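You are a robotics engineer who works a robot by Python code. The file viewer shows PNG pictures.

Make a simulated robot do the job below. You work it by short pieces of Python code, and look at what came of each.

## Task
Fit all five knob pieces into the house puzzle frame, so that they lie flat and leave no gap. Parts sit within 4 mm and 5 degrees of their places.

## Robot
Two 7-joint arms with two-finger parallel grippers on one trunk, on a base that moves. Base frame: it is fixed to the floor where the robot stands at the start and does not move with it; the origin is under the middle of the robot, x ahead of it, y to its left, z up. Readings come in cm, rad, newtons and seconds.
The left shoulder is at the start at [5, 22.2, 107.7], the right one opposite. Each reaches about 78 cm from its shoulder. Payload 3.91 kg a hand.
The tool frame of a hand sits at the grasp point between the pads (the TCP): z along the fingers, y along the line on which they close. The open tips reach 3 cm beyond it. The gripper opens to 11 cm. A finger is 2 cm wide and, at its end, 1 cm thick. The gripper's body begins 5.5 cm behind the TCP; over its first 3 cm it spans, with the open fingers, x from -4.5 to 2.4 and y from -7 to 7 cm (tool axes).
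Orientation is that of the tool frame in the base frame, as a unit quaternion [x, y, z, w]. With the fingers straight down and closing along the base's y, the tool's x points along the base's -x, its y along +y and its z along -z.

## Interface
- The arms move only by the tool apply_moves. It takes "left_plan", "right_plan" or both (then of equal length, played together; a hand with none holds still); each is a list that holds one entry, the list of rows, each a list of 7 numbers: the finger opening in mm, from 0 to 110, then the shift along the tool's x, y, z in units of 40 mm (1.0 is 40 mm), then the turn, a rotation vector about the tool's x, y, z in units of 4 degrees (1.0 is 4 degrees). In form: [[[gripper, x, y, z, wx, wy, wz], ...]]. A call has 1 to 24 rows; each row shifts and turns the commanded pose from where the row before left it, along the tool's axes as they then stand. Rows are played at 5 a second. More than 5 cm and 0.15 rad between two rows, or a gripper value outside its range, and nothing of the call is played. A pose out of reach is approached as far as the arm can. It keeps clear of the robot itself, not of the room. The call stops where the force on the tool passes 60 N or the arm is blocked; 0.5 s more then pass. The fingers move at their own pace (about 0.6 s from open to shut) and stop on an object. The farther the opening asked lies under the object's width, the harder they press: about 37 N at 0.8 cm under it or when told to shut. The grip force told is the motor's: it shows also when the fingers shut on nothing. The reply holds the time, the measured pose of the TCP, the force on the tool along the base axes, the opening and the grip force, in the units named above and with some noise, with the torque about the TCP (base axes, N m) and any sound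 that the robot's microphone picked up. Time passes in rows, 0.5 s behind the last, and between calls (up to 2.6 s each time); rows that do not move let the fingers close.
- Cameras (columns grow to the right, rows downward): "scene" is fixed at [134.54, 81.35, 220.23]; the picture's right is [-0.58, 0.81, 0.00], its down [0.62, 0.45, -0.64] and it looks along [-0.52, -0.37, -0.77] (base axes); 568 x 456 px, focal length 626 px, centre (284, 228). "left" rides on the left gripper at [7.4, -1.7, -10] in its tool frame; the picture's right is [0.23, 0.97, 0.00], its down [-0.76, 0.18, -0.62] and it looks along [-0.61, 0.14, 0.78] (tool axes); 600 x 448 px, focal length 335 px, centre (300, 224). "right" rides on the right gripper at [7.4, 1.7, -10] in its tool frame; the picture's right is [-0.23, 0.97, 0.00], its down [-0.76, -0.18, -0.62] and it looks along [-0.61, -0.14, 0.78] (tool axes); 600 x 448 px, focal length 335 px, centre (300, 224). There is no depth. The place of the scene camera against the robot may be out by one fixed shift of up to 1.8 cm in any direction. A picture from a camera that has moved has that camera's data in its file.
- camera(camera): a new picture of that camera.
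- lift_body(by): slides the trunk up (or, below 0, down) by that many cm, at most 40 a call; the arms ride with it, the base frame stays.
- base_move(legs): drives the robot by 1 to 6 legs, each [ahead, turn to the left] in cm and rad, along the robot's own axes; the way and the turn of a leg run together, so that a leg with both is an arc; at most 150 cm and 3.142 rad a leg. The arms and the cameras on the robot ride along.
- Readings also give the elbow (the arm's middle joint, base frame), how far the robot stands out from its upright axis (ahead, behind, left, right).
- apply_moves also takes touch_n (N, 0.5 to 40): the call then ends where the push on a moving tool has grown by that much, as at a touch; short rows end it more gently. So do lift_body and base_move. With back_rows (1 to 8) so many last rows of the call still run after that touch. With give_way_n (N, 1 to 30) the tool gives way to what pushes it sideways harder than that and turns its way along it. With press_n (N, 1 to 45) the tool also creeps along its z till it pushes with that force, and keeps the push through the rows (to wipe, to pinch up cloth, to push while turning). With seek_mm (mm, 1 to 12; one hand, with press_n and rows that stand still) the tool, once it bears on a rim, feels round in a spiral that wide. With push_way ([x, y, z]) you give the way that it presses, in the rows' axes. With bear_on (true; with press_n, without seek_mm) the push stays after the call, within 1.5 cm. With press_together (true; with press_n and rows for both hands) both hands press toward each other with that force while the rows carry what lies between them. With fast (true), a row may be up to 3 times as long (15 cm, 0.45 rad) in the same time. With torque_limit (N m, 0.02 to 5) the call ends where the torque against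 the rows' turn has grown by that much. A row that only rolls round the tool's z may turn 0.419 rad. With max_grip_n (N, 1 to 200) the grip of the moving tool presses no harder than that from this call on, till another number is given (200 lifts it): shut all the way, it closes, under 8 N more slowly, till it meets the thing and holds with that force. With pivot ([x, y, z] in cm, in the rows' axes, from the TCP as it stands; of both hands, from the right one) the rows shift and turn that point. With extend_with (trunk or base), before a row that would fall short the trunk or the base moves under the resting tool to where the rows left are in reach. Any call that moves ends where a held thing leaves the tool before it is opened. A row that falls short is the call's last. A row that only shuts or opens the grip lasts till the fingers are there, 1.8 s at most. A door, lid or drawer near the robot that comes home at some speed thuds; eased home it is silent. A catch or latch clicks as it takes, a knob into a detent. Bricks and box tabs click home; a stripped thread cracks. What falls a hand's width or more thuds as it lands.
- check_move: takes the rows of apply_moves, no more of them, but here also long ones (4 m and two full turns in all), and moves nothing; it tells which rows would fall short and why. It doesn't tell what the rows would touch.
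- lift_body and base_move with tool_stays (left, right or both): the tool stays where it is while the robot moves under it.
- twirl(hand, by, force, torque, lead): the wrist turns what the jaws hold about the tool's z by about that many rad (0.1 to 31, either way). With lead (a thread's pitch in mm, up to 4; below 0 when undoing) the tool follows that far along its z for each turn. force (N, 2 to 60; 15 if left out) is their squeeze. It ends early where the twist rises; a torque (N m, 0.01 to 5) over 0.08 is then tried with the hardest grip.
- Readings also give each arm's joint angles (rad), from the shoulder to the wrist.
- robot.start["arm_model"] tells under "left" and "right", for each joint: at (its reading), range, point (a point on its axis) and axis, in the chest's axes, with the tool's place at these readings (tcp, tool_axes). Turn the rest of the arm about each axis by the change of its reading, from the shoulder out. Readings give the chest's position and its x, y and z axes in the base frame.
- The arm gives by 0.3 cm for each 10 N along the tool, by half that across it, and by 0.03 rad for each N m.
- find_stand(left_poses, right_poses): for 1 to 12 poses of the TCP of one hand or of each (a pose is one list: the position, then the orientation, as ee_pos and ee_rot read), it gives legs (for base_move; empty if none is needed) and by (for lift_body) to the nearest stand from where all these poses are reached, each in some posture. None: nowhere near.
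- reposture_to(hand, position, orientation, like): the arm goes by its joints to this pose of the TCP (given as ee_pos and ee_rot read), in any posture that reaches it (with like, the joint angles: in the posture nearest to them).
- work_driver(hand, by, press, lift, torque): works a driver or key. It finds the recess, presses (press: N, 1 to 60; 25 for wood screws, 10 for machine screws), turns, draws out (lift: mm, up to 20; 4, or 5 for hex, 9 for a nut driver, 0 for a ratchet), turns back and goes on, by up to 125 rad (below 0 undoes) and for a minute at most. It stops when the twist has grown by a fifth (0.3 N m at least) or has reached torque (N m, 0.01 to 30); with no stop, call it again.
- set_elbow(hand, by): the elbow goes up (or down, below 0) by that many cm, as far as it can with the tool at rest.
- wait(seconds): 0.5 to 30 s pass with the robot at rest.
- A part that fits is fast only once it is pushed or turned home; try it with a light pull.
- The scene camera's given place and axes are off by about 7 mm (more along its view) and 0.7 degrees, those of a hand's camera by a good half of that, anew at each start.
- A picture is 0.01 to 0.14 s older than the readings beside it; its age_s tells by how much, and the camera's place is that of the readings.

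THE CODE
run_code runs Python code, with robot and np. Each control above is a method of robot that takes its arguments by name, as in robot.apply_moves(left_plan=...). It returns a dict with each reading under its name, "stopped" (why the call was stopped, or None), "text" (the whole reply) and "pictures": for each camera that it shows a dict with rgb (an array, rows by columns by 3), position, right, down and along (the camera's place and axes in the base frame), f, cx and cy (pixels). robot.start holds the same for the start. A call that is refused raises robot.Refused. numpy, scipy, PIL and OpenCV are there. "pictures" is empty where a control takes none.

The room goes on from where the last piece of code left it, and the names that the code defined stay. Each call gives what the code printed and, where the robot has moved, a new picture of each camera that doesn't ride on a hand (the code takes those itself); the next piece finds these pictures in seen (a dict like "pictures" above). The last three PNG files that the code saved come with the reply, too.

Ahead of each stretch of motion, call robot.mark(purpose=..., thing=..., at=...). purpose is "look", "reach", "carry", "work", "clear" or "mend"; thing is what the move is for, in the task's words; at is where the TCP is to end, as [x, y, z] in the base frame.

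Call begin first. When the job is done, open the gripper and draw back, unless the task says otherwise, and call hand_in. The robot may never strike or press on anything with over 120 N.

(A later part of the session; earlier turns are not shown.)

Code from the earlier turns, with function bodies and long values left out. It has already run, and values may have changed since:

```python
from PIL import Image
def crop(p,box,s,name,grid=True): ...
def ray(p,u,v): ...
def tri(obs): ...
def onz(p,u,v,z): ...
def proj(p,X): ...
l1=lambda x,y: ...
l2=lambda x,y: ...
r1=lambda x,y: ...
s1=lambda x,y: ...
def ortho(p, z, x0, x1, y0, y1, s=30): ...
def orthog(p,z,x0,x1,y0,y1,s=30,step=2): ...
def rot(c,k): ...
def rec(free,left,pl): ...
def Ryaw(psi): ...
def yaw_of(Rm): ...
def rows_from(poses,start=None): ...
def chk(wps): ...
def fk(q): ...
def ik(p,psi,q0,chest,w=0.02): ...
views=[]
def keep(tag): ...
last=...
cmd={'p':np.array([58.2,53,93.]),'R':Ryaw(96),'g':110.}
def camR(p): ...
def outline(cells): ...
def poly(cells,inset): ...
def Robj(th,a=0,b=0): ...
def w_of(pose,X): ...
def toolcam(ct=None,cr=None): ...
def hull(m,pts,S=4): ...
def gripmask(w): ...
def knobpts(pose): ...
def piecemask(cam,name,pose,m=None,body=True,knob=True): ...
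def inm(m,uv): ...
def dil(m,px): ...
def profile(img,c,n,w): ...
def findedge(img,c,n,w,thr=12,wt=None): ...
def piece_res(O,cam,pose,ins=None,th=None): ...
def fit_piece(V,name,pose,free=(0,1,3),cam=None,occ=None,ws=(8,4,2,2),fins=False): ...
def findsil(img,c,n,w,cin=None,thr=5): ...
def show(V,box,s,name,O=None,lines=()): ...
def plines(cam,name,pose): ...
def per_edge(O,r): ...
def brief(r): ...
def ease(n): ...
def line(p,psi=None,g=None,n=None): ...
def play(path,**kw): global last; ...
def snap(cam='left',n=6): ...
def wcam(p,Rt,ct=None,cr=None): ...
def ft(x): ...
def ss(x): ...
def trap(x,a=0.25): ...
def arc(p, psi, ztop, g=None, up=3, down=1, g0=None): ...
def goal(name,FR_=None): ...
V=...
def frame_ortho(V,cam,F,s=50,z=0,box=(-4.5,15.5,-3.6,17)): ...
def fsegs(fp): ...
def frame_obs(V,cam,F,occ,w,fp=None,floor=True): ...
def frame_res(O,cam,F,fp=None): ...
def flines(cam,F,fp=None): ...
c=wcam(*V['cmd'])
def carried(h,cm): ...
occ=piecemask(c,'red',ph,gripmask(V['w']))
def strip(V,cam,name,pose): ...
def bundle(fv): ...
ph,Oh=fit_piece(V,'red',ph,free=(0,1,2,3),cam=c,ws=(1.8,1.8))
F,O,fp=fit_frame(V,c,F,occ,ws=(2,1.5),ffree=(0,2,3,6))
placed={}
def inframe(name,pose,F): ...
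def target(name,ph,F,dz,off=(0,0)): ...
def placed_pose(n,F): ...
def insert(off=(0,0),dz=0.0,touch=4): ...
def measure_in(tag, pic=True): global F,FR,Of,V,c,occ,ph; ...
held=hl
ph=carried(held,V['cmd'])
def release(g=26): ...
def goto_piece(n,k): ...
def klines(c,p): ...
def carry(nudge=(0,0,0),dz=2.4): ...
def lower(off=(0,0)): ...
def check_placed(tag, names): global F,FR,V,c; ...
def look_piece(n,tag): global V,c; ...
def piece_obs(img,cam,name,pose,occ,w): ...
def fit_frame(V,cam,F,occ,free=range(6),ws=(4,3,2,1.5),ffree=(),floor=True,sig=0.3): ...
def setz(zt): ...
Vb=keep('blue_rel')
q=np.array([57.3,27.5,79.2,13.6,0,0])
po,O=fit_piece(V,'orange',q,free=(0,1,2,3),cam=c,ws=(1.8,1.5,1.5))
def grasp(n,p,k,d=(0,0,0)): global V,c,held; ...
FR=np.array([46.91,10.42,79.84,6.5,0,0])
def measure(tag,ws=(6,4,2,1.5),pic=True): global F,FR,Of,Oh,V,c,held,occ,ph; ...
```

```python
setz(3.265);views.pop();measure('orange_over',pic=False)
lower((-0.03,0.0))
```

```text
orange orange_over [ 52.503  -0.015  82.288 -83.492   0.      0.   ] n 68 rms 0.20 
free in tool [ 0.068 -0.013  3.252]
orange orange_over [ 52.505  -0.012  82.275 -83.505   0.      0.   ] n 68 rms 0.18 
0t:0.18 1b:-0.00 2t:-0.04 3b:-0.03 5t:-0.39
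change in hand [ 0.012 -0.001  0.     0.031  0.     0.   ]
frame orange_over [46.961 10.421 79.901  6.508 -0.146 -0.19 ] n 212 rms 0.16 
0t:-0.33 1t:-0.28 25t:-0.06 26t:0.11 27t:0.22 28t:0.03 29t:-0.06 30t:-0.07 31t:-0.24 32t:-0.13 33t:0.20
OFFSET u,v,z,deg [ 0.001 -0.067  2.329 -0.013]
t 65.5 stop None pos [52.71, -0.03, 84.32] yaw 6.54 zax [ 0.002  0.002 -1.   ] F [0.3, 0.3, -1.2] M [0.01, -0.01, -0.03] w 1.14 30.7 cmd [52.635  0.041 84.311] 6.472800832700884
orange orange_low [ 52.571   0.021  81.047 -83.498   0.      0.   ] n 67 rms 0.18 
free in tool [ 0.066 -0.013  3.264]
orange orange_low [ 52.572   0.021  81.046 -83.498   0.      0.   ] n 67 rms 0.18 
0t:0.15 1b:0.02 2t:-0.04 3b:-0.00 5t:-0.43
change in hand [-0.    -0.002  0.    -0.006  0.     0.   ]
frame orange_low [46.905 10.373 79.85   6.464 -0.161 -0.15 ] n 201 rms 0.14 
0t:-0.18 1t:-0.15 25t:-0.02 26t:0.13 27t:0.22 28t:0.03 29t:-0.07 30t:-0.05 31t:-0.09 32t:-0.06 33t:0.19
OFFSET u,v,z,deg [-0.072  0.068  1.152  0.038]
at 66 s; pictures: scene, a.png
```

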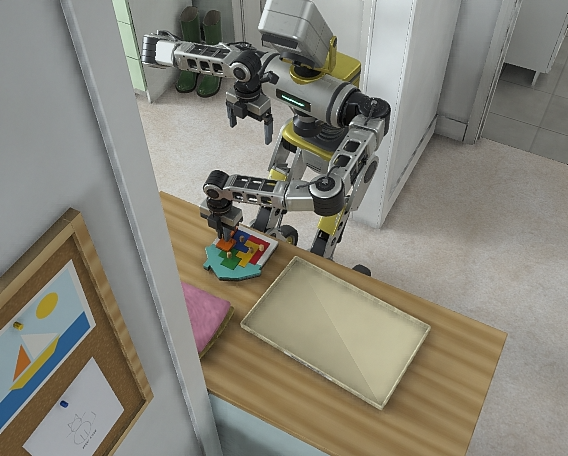

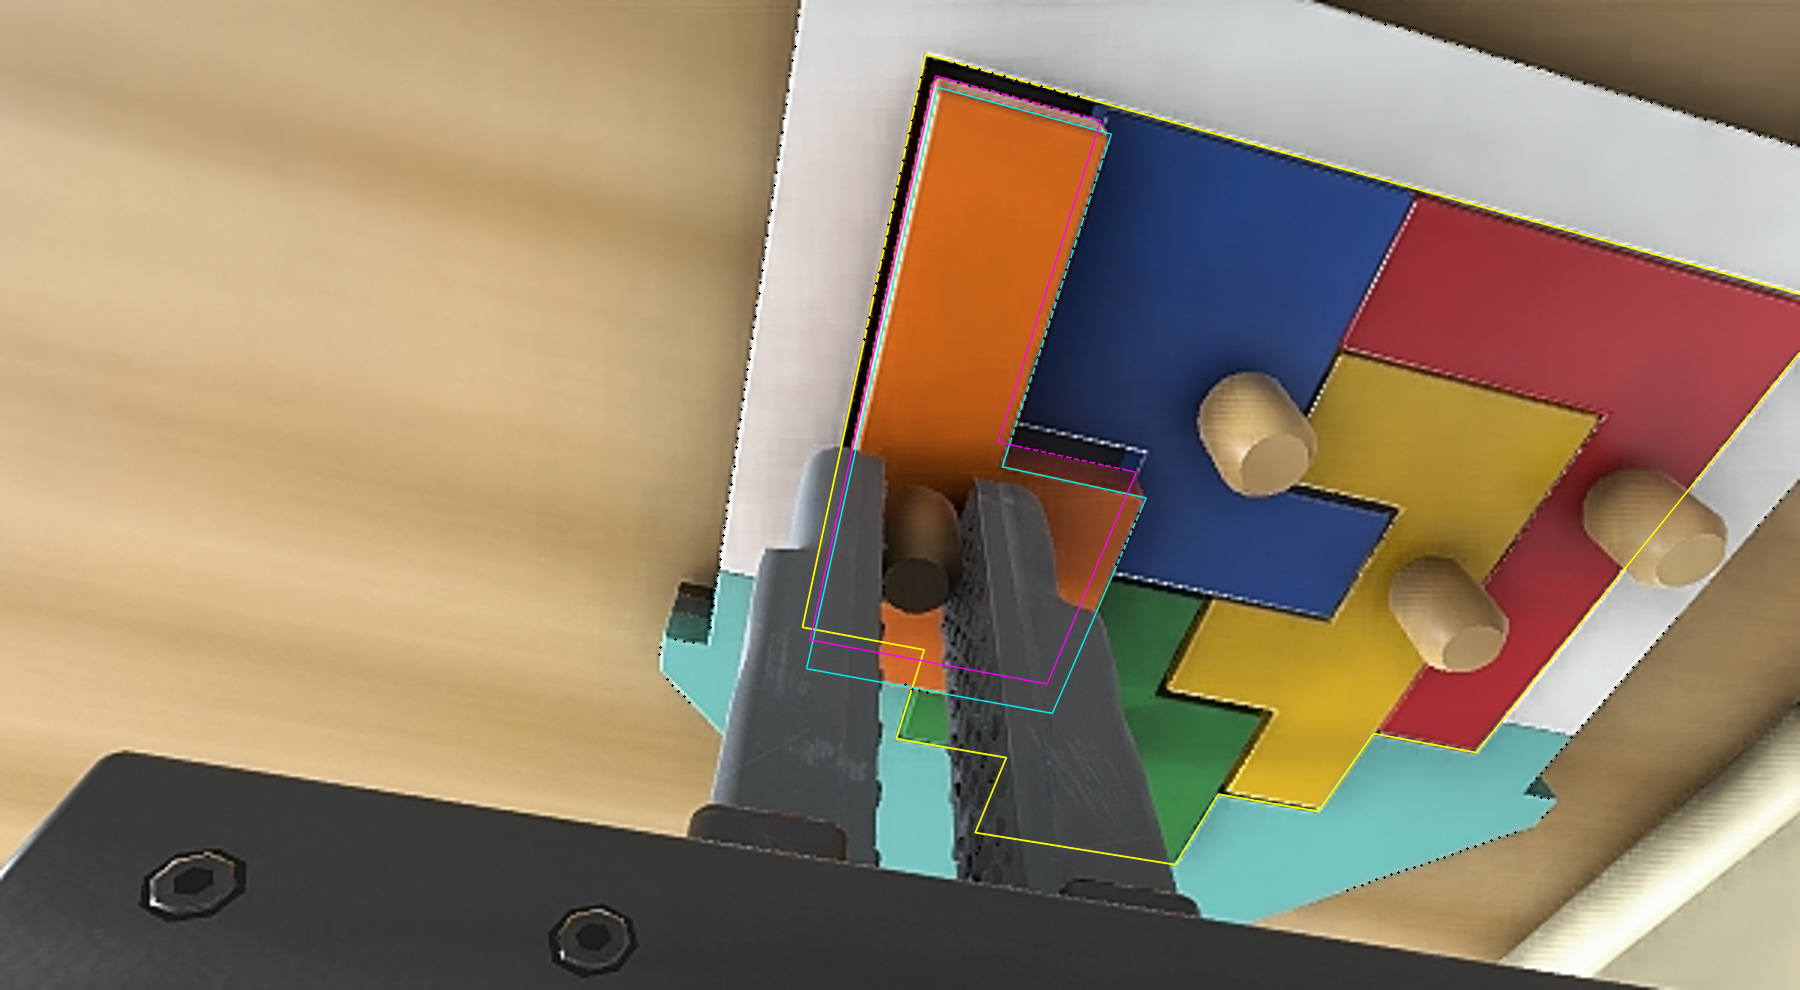

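```python
insert((-0.035,0.012),dz=0.0)
if not last['stopped']: measure_in('orange_in')
```

```text
t 66.9 stop None pos [52.59, -0.09, 83.38] yaw 6.54 zax [-0.     0.002 -1.   ] F [-0.7, -0.1, 1.3] M [-0.04, 0.06, 0.01] w 1.14 30.9 cmd [52.587 -0.005 83.159] 6.434591175623311
frame orange_in [46.926 10.407 79.761  6.424 -0.08  -0.205] n 149 rms 0.11 
OFFSET u,v,z,deg [-0.007 -0.005  0.098  0.039]
at 67 s; pictures: scene, a.png
```

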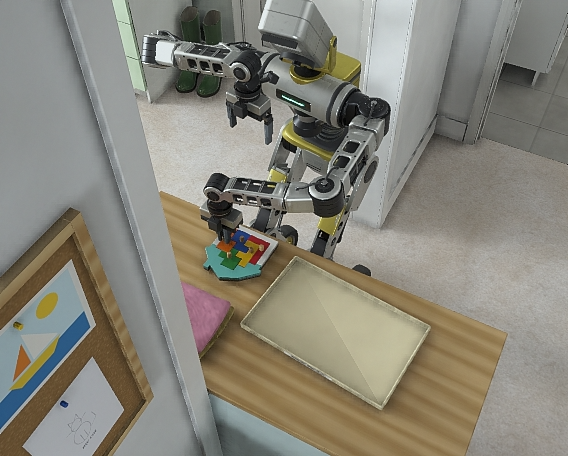

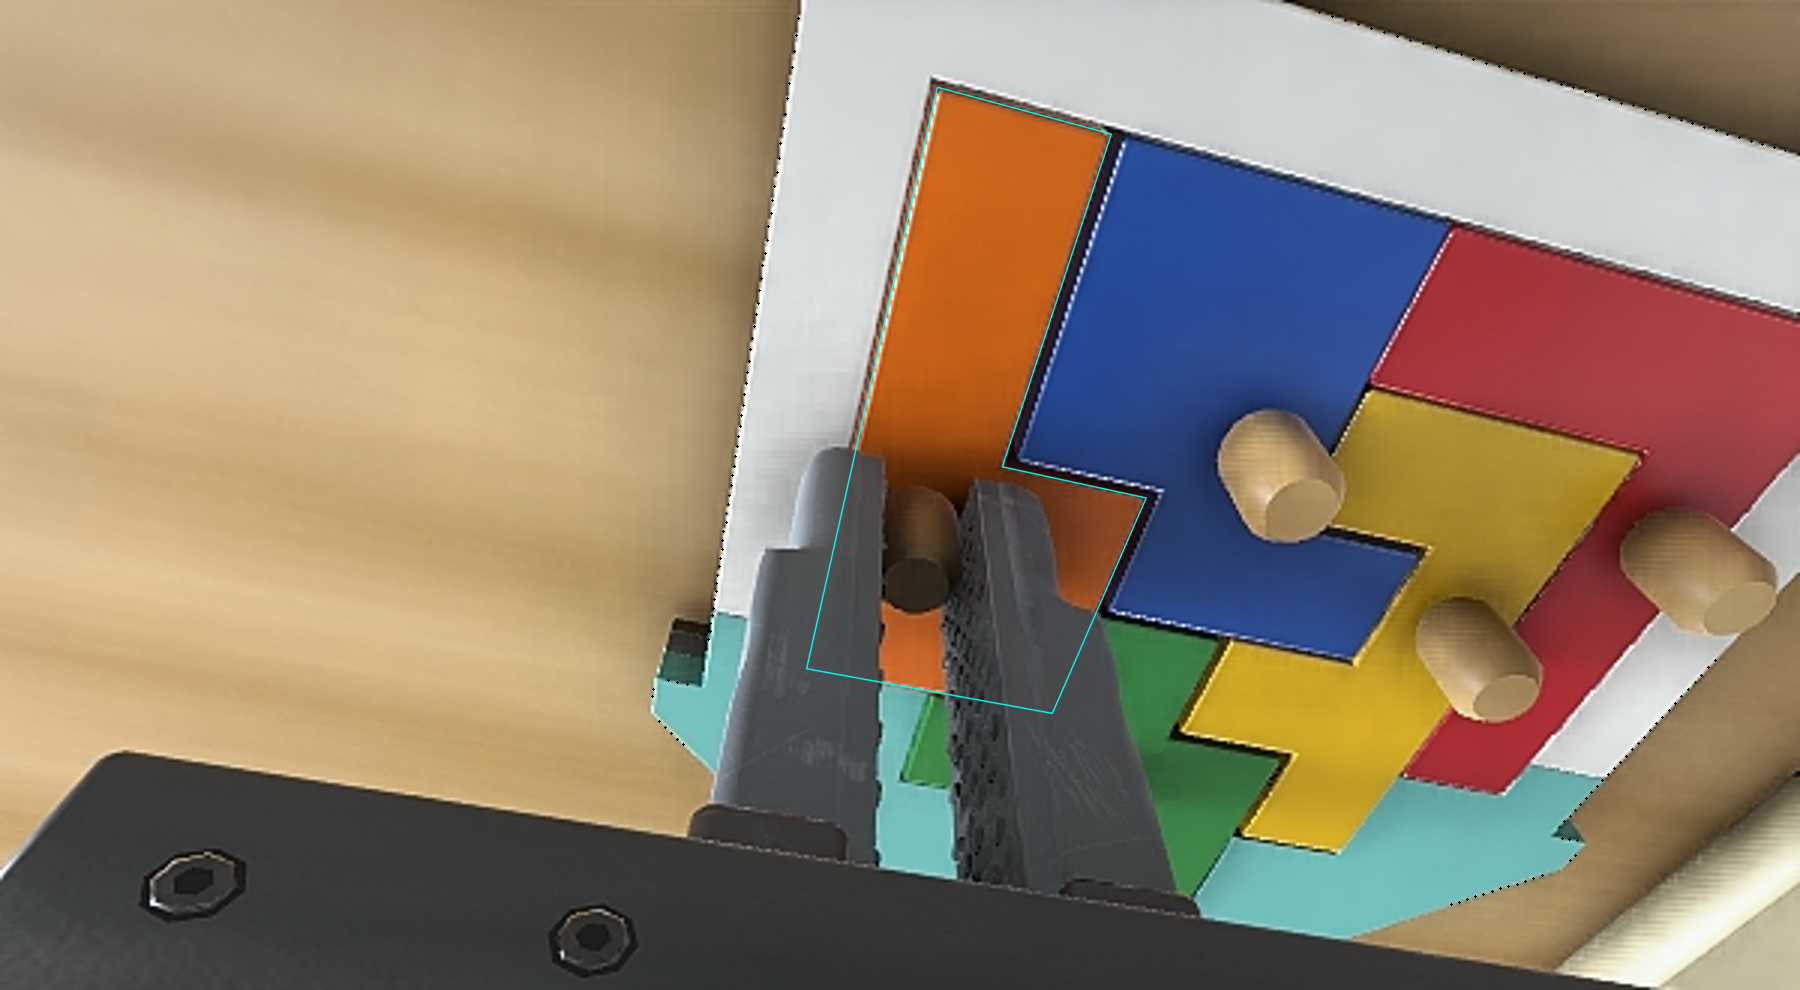

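```python
placed['orange']=inframe('orange',ph,F);placed['orange'][2]=0.04
p0=cmd['p'].copy();end=np.array([51,10,96.]);n=9
path=[(p0,cmd['psi'],26)]
for i in range(1,n+1):
    q=p0+(end-p0)*ss((i-3)/(n-3));q[2]=p0[2]+(end[2]-p0[2])*ss(i/n);path.append((q,cmd['psi'],26 if i<=5 else 110))
r=robot.check_move(left_plan=[rows_from([(p_,Ryaw(a_),g_) for p_,a_,g_ in path])]);print(r['text']);assert 'fall short' not in r['text']
robot.mark(purpose='clear',thing='orange knob piece',at=end.tolist());play(path)
V=keep('final');c=wcam(*V['cmd']);occ=gripmask(V['w'])
for k in placed:piecemask(c,k,placed_pose(k,FR),occ)
F,Of,_=fit_frame(V,c,np.r_[FR[:4],0,0],occ,ws=(4,3,2,1.5))
show(V,(110,0,430,260),4,'a.png',None,[plines(c,k,np.r_[goal(k,F)])[0] for k in placed]+[klines(c,goal(k,F))[1] for k in placed])
Image.fromarray(frame_ortho(V,c,F,50)).save('b.png')
VRf=snap('right');crop(VRf,(290,80,490,260),5,'c.png')
```

```text
every row is in reach
t 69.6 stop None pos [51.03, 9.92, 96.0] yaw 6.54 zax [ 0.    -0.004 -1.   ] F [0.8, 0.9, 0.4] M [-0.01, 0.02, -0.02] w 10.98 0.0 cmd [51. 10. 96.] 6.434591175623311
frame final [46.984 10.482 79.904  6.462 -0.037 -0.29 ] n 216 rms 0.14
at 70 s; pictures: scene, a.png, b.png, c.png
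```

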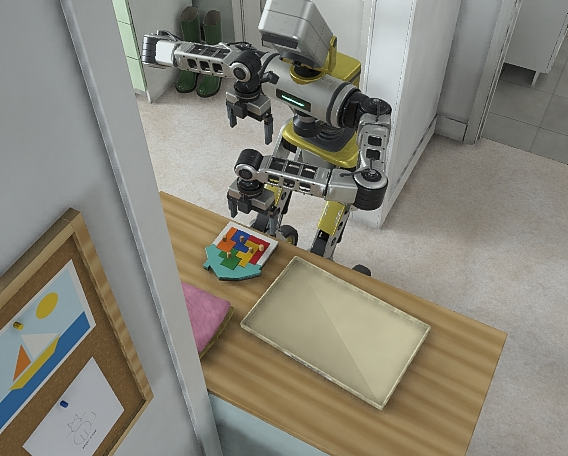

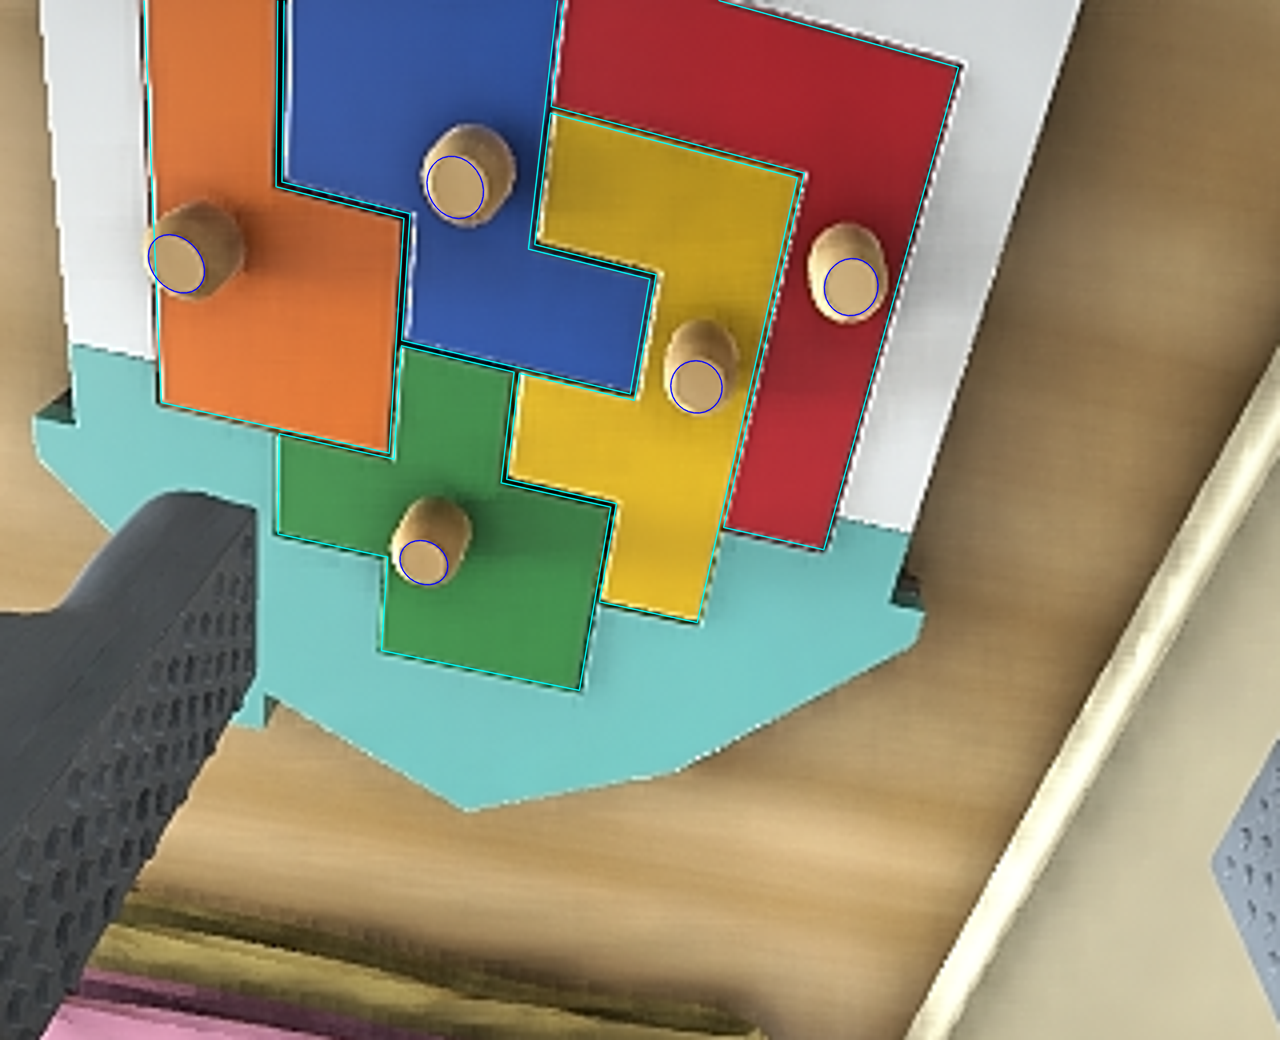

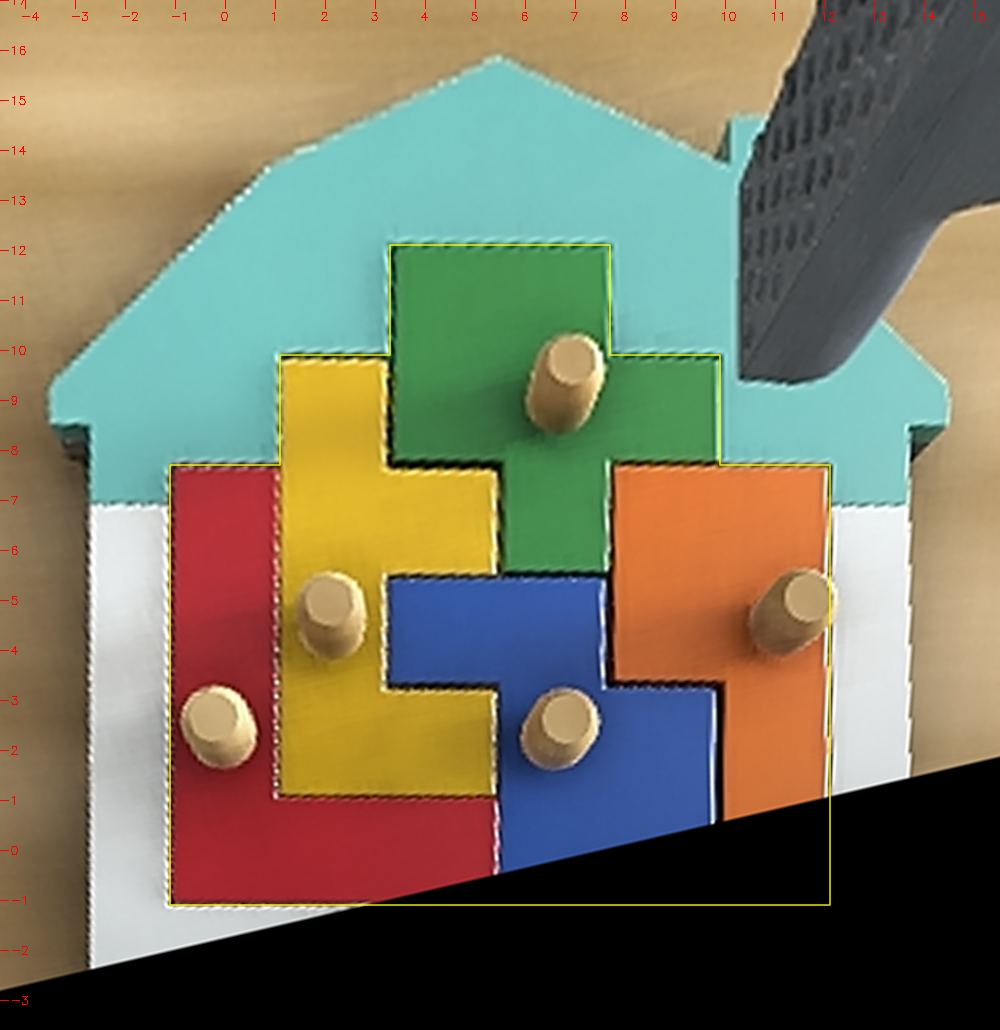

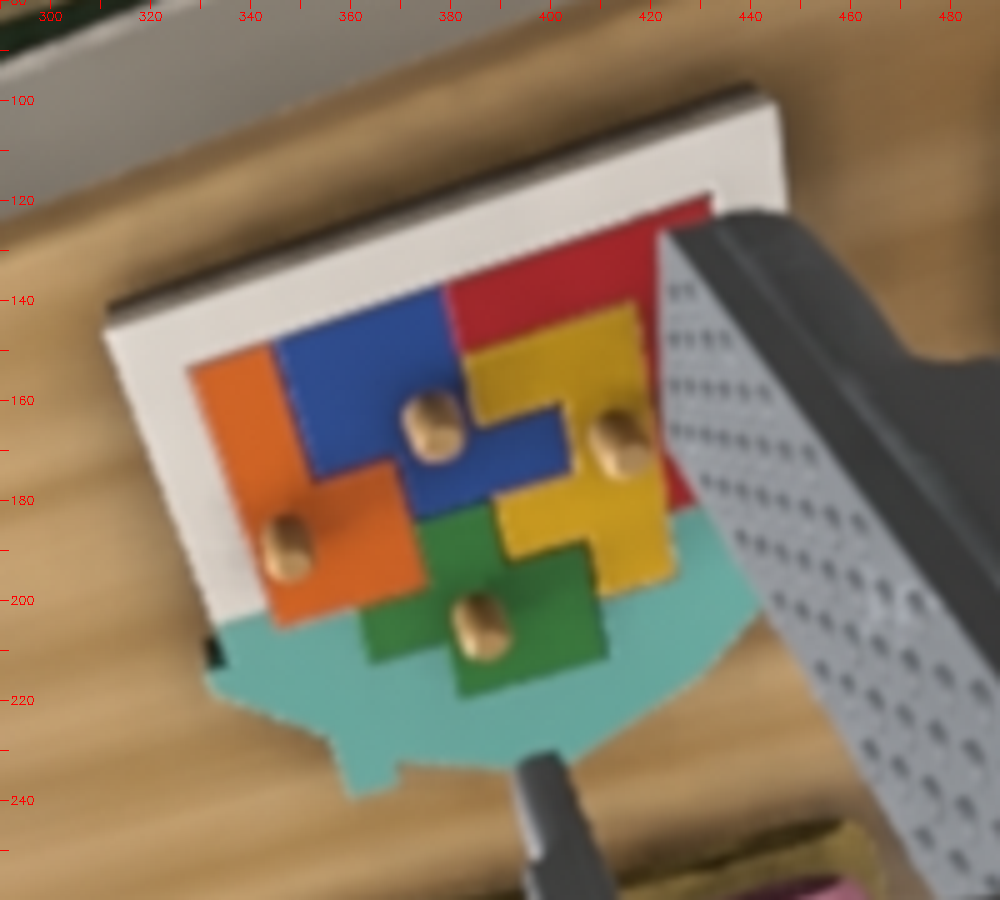

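Request:
hand_in()

```text
Handed in.
```

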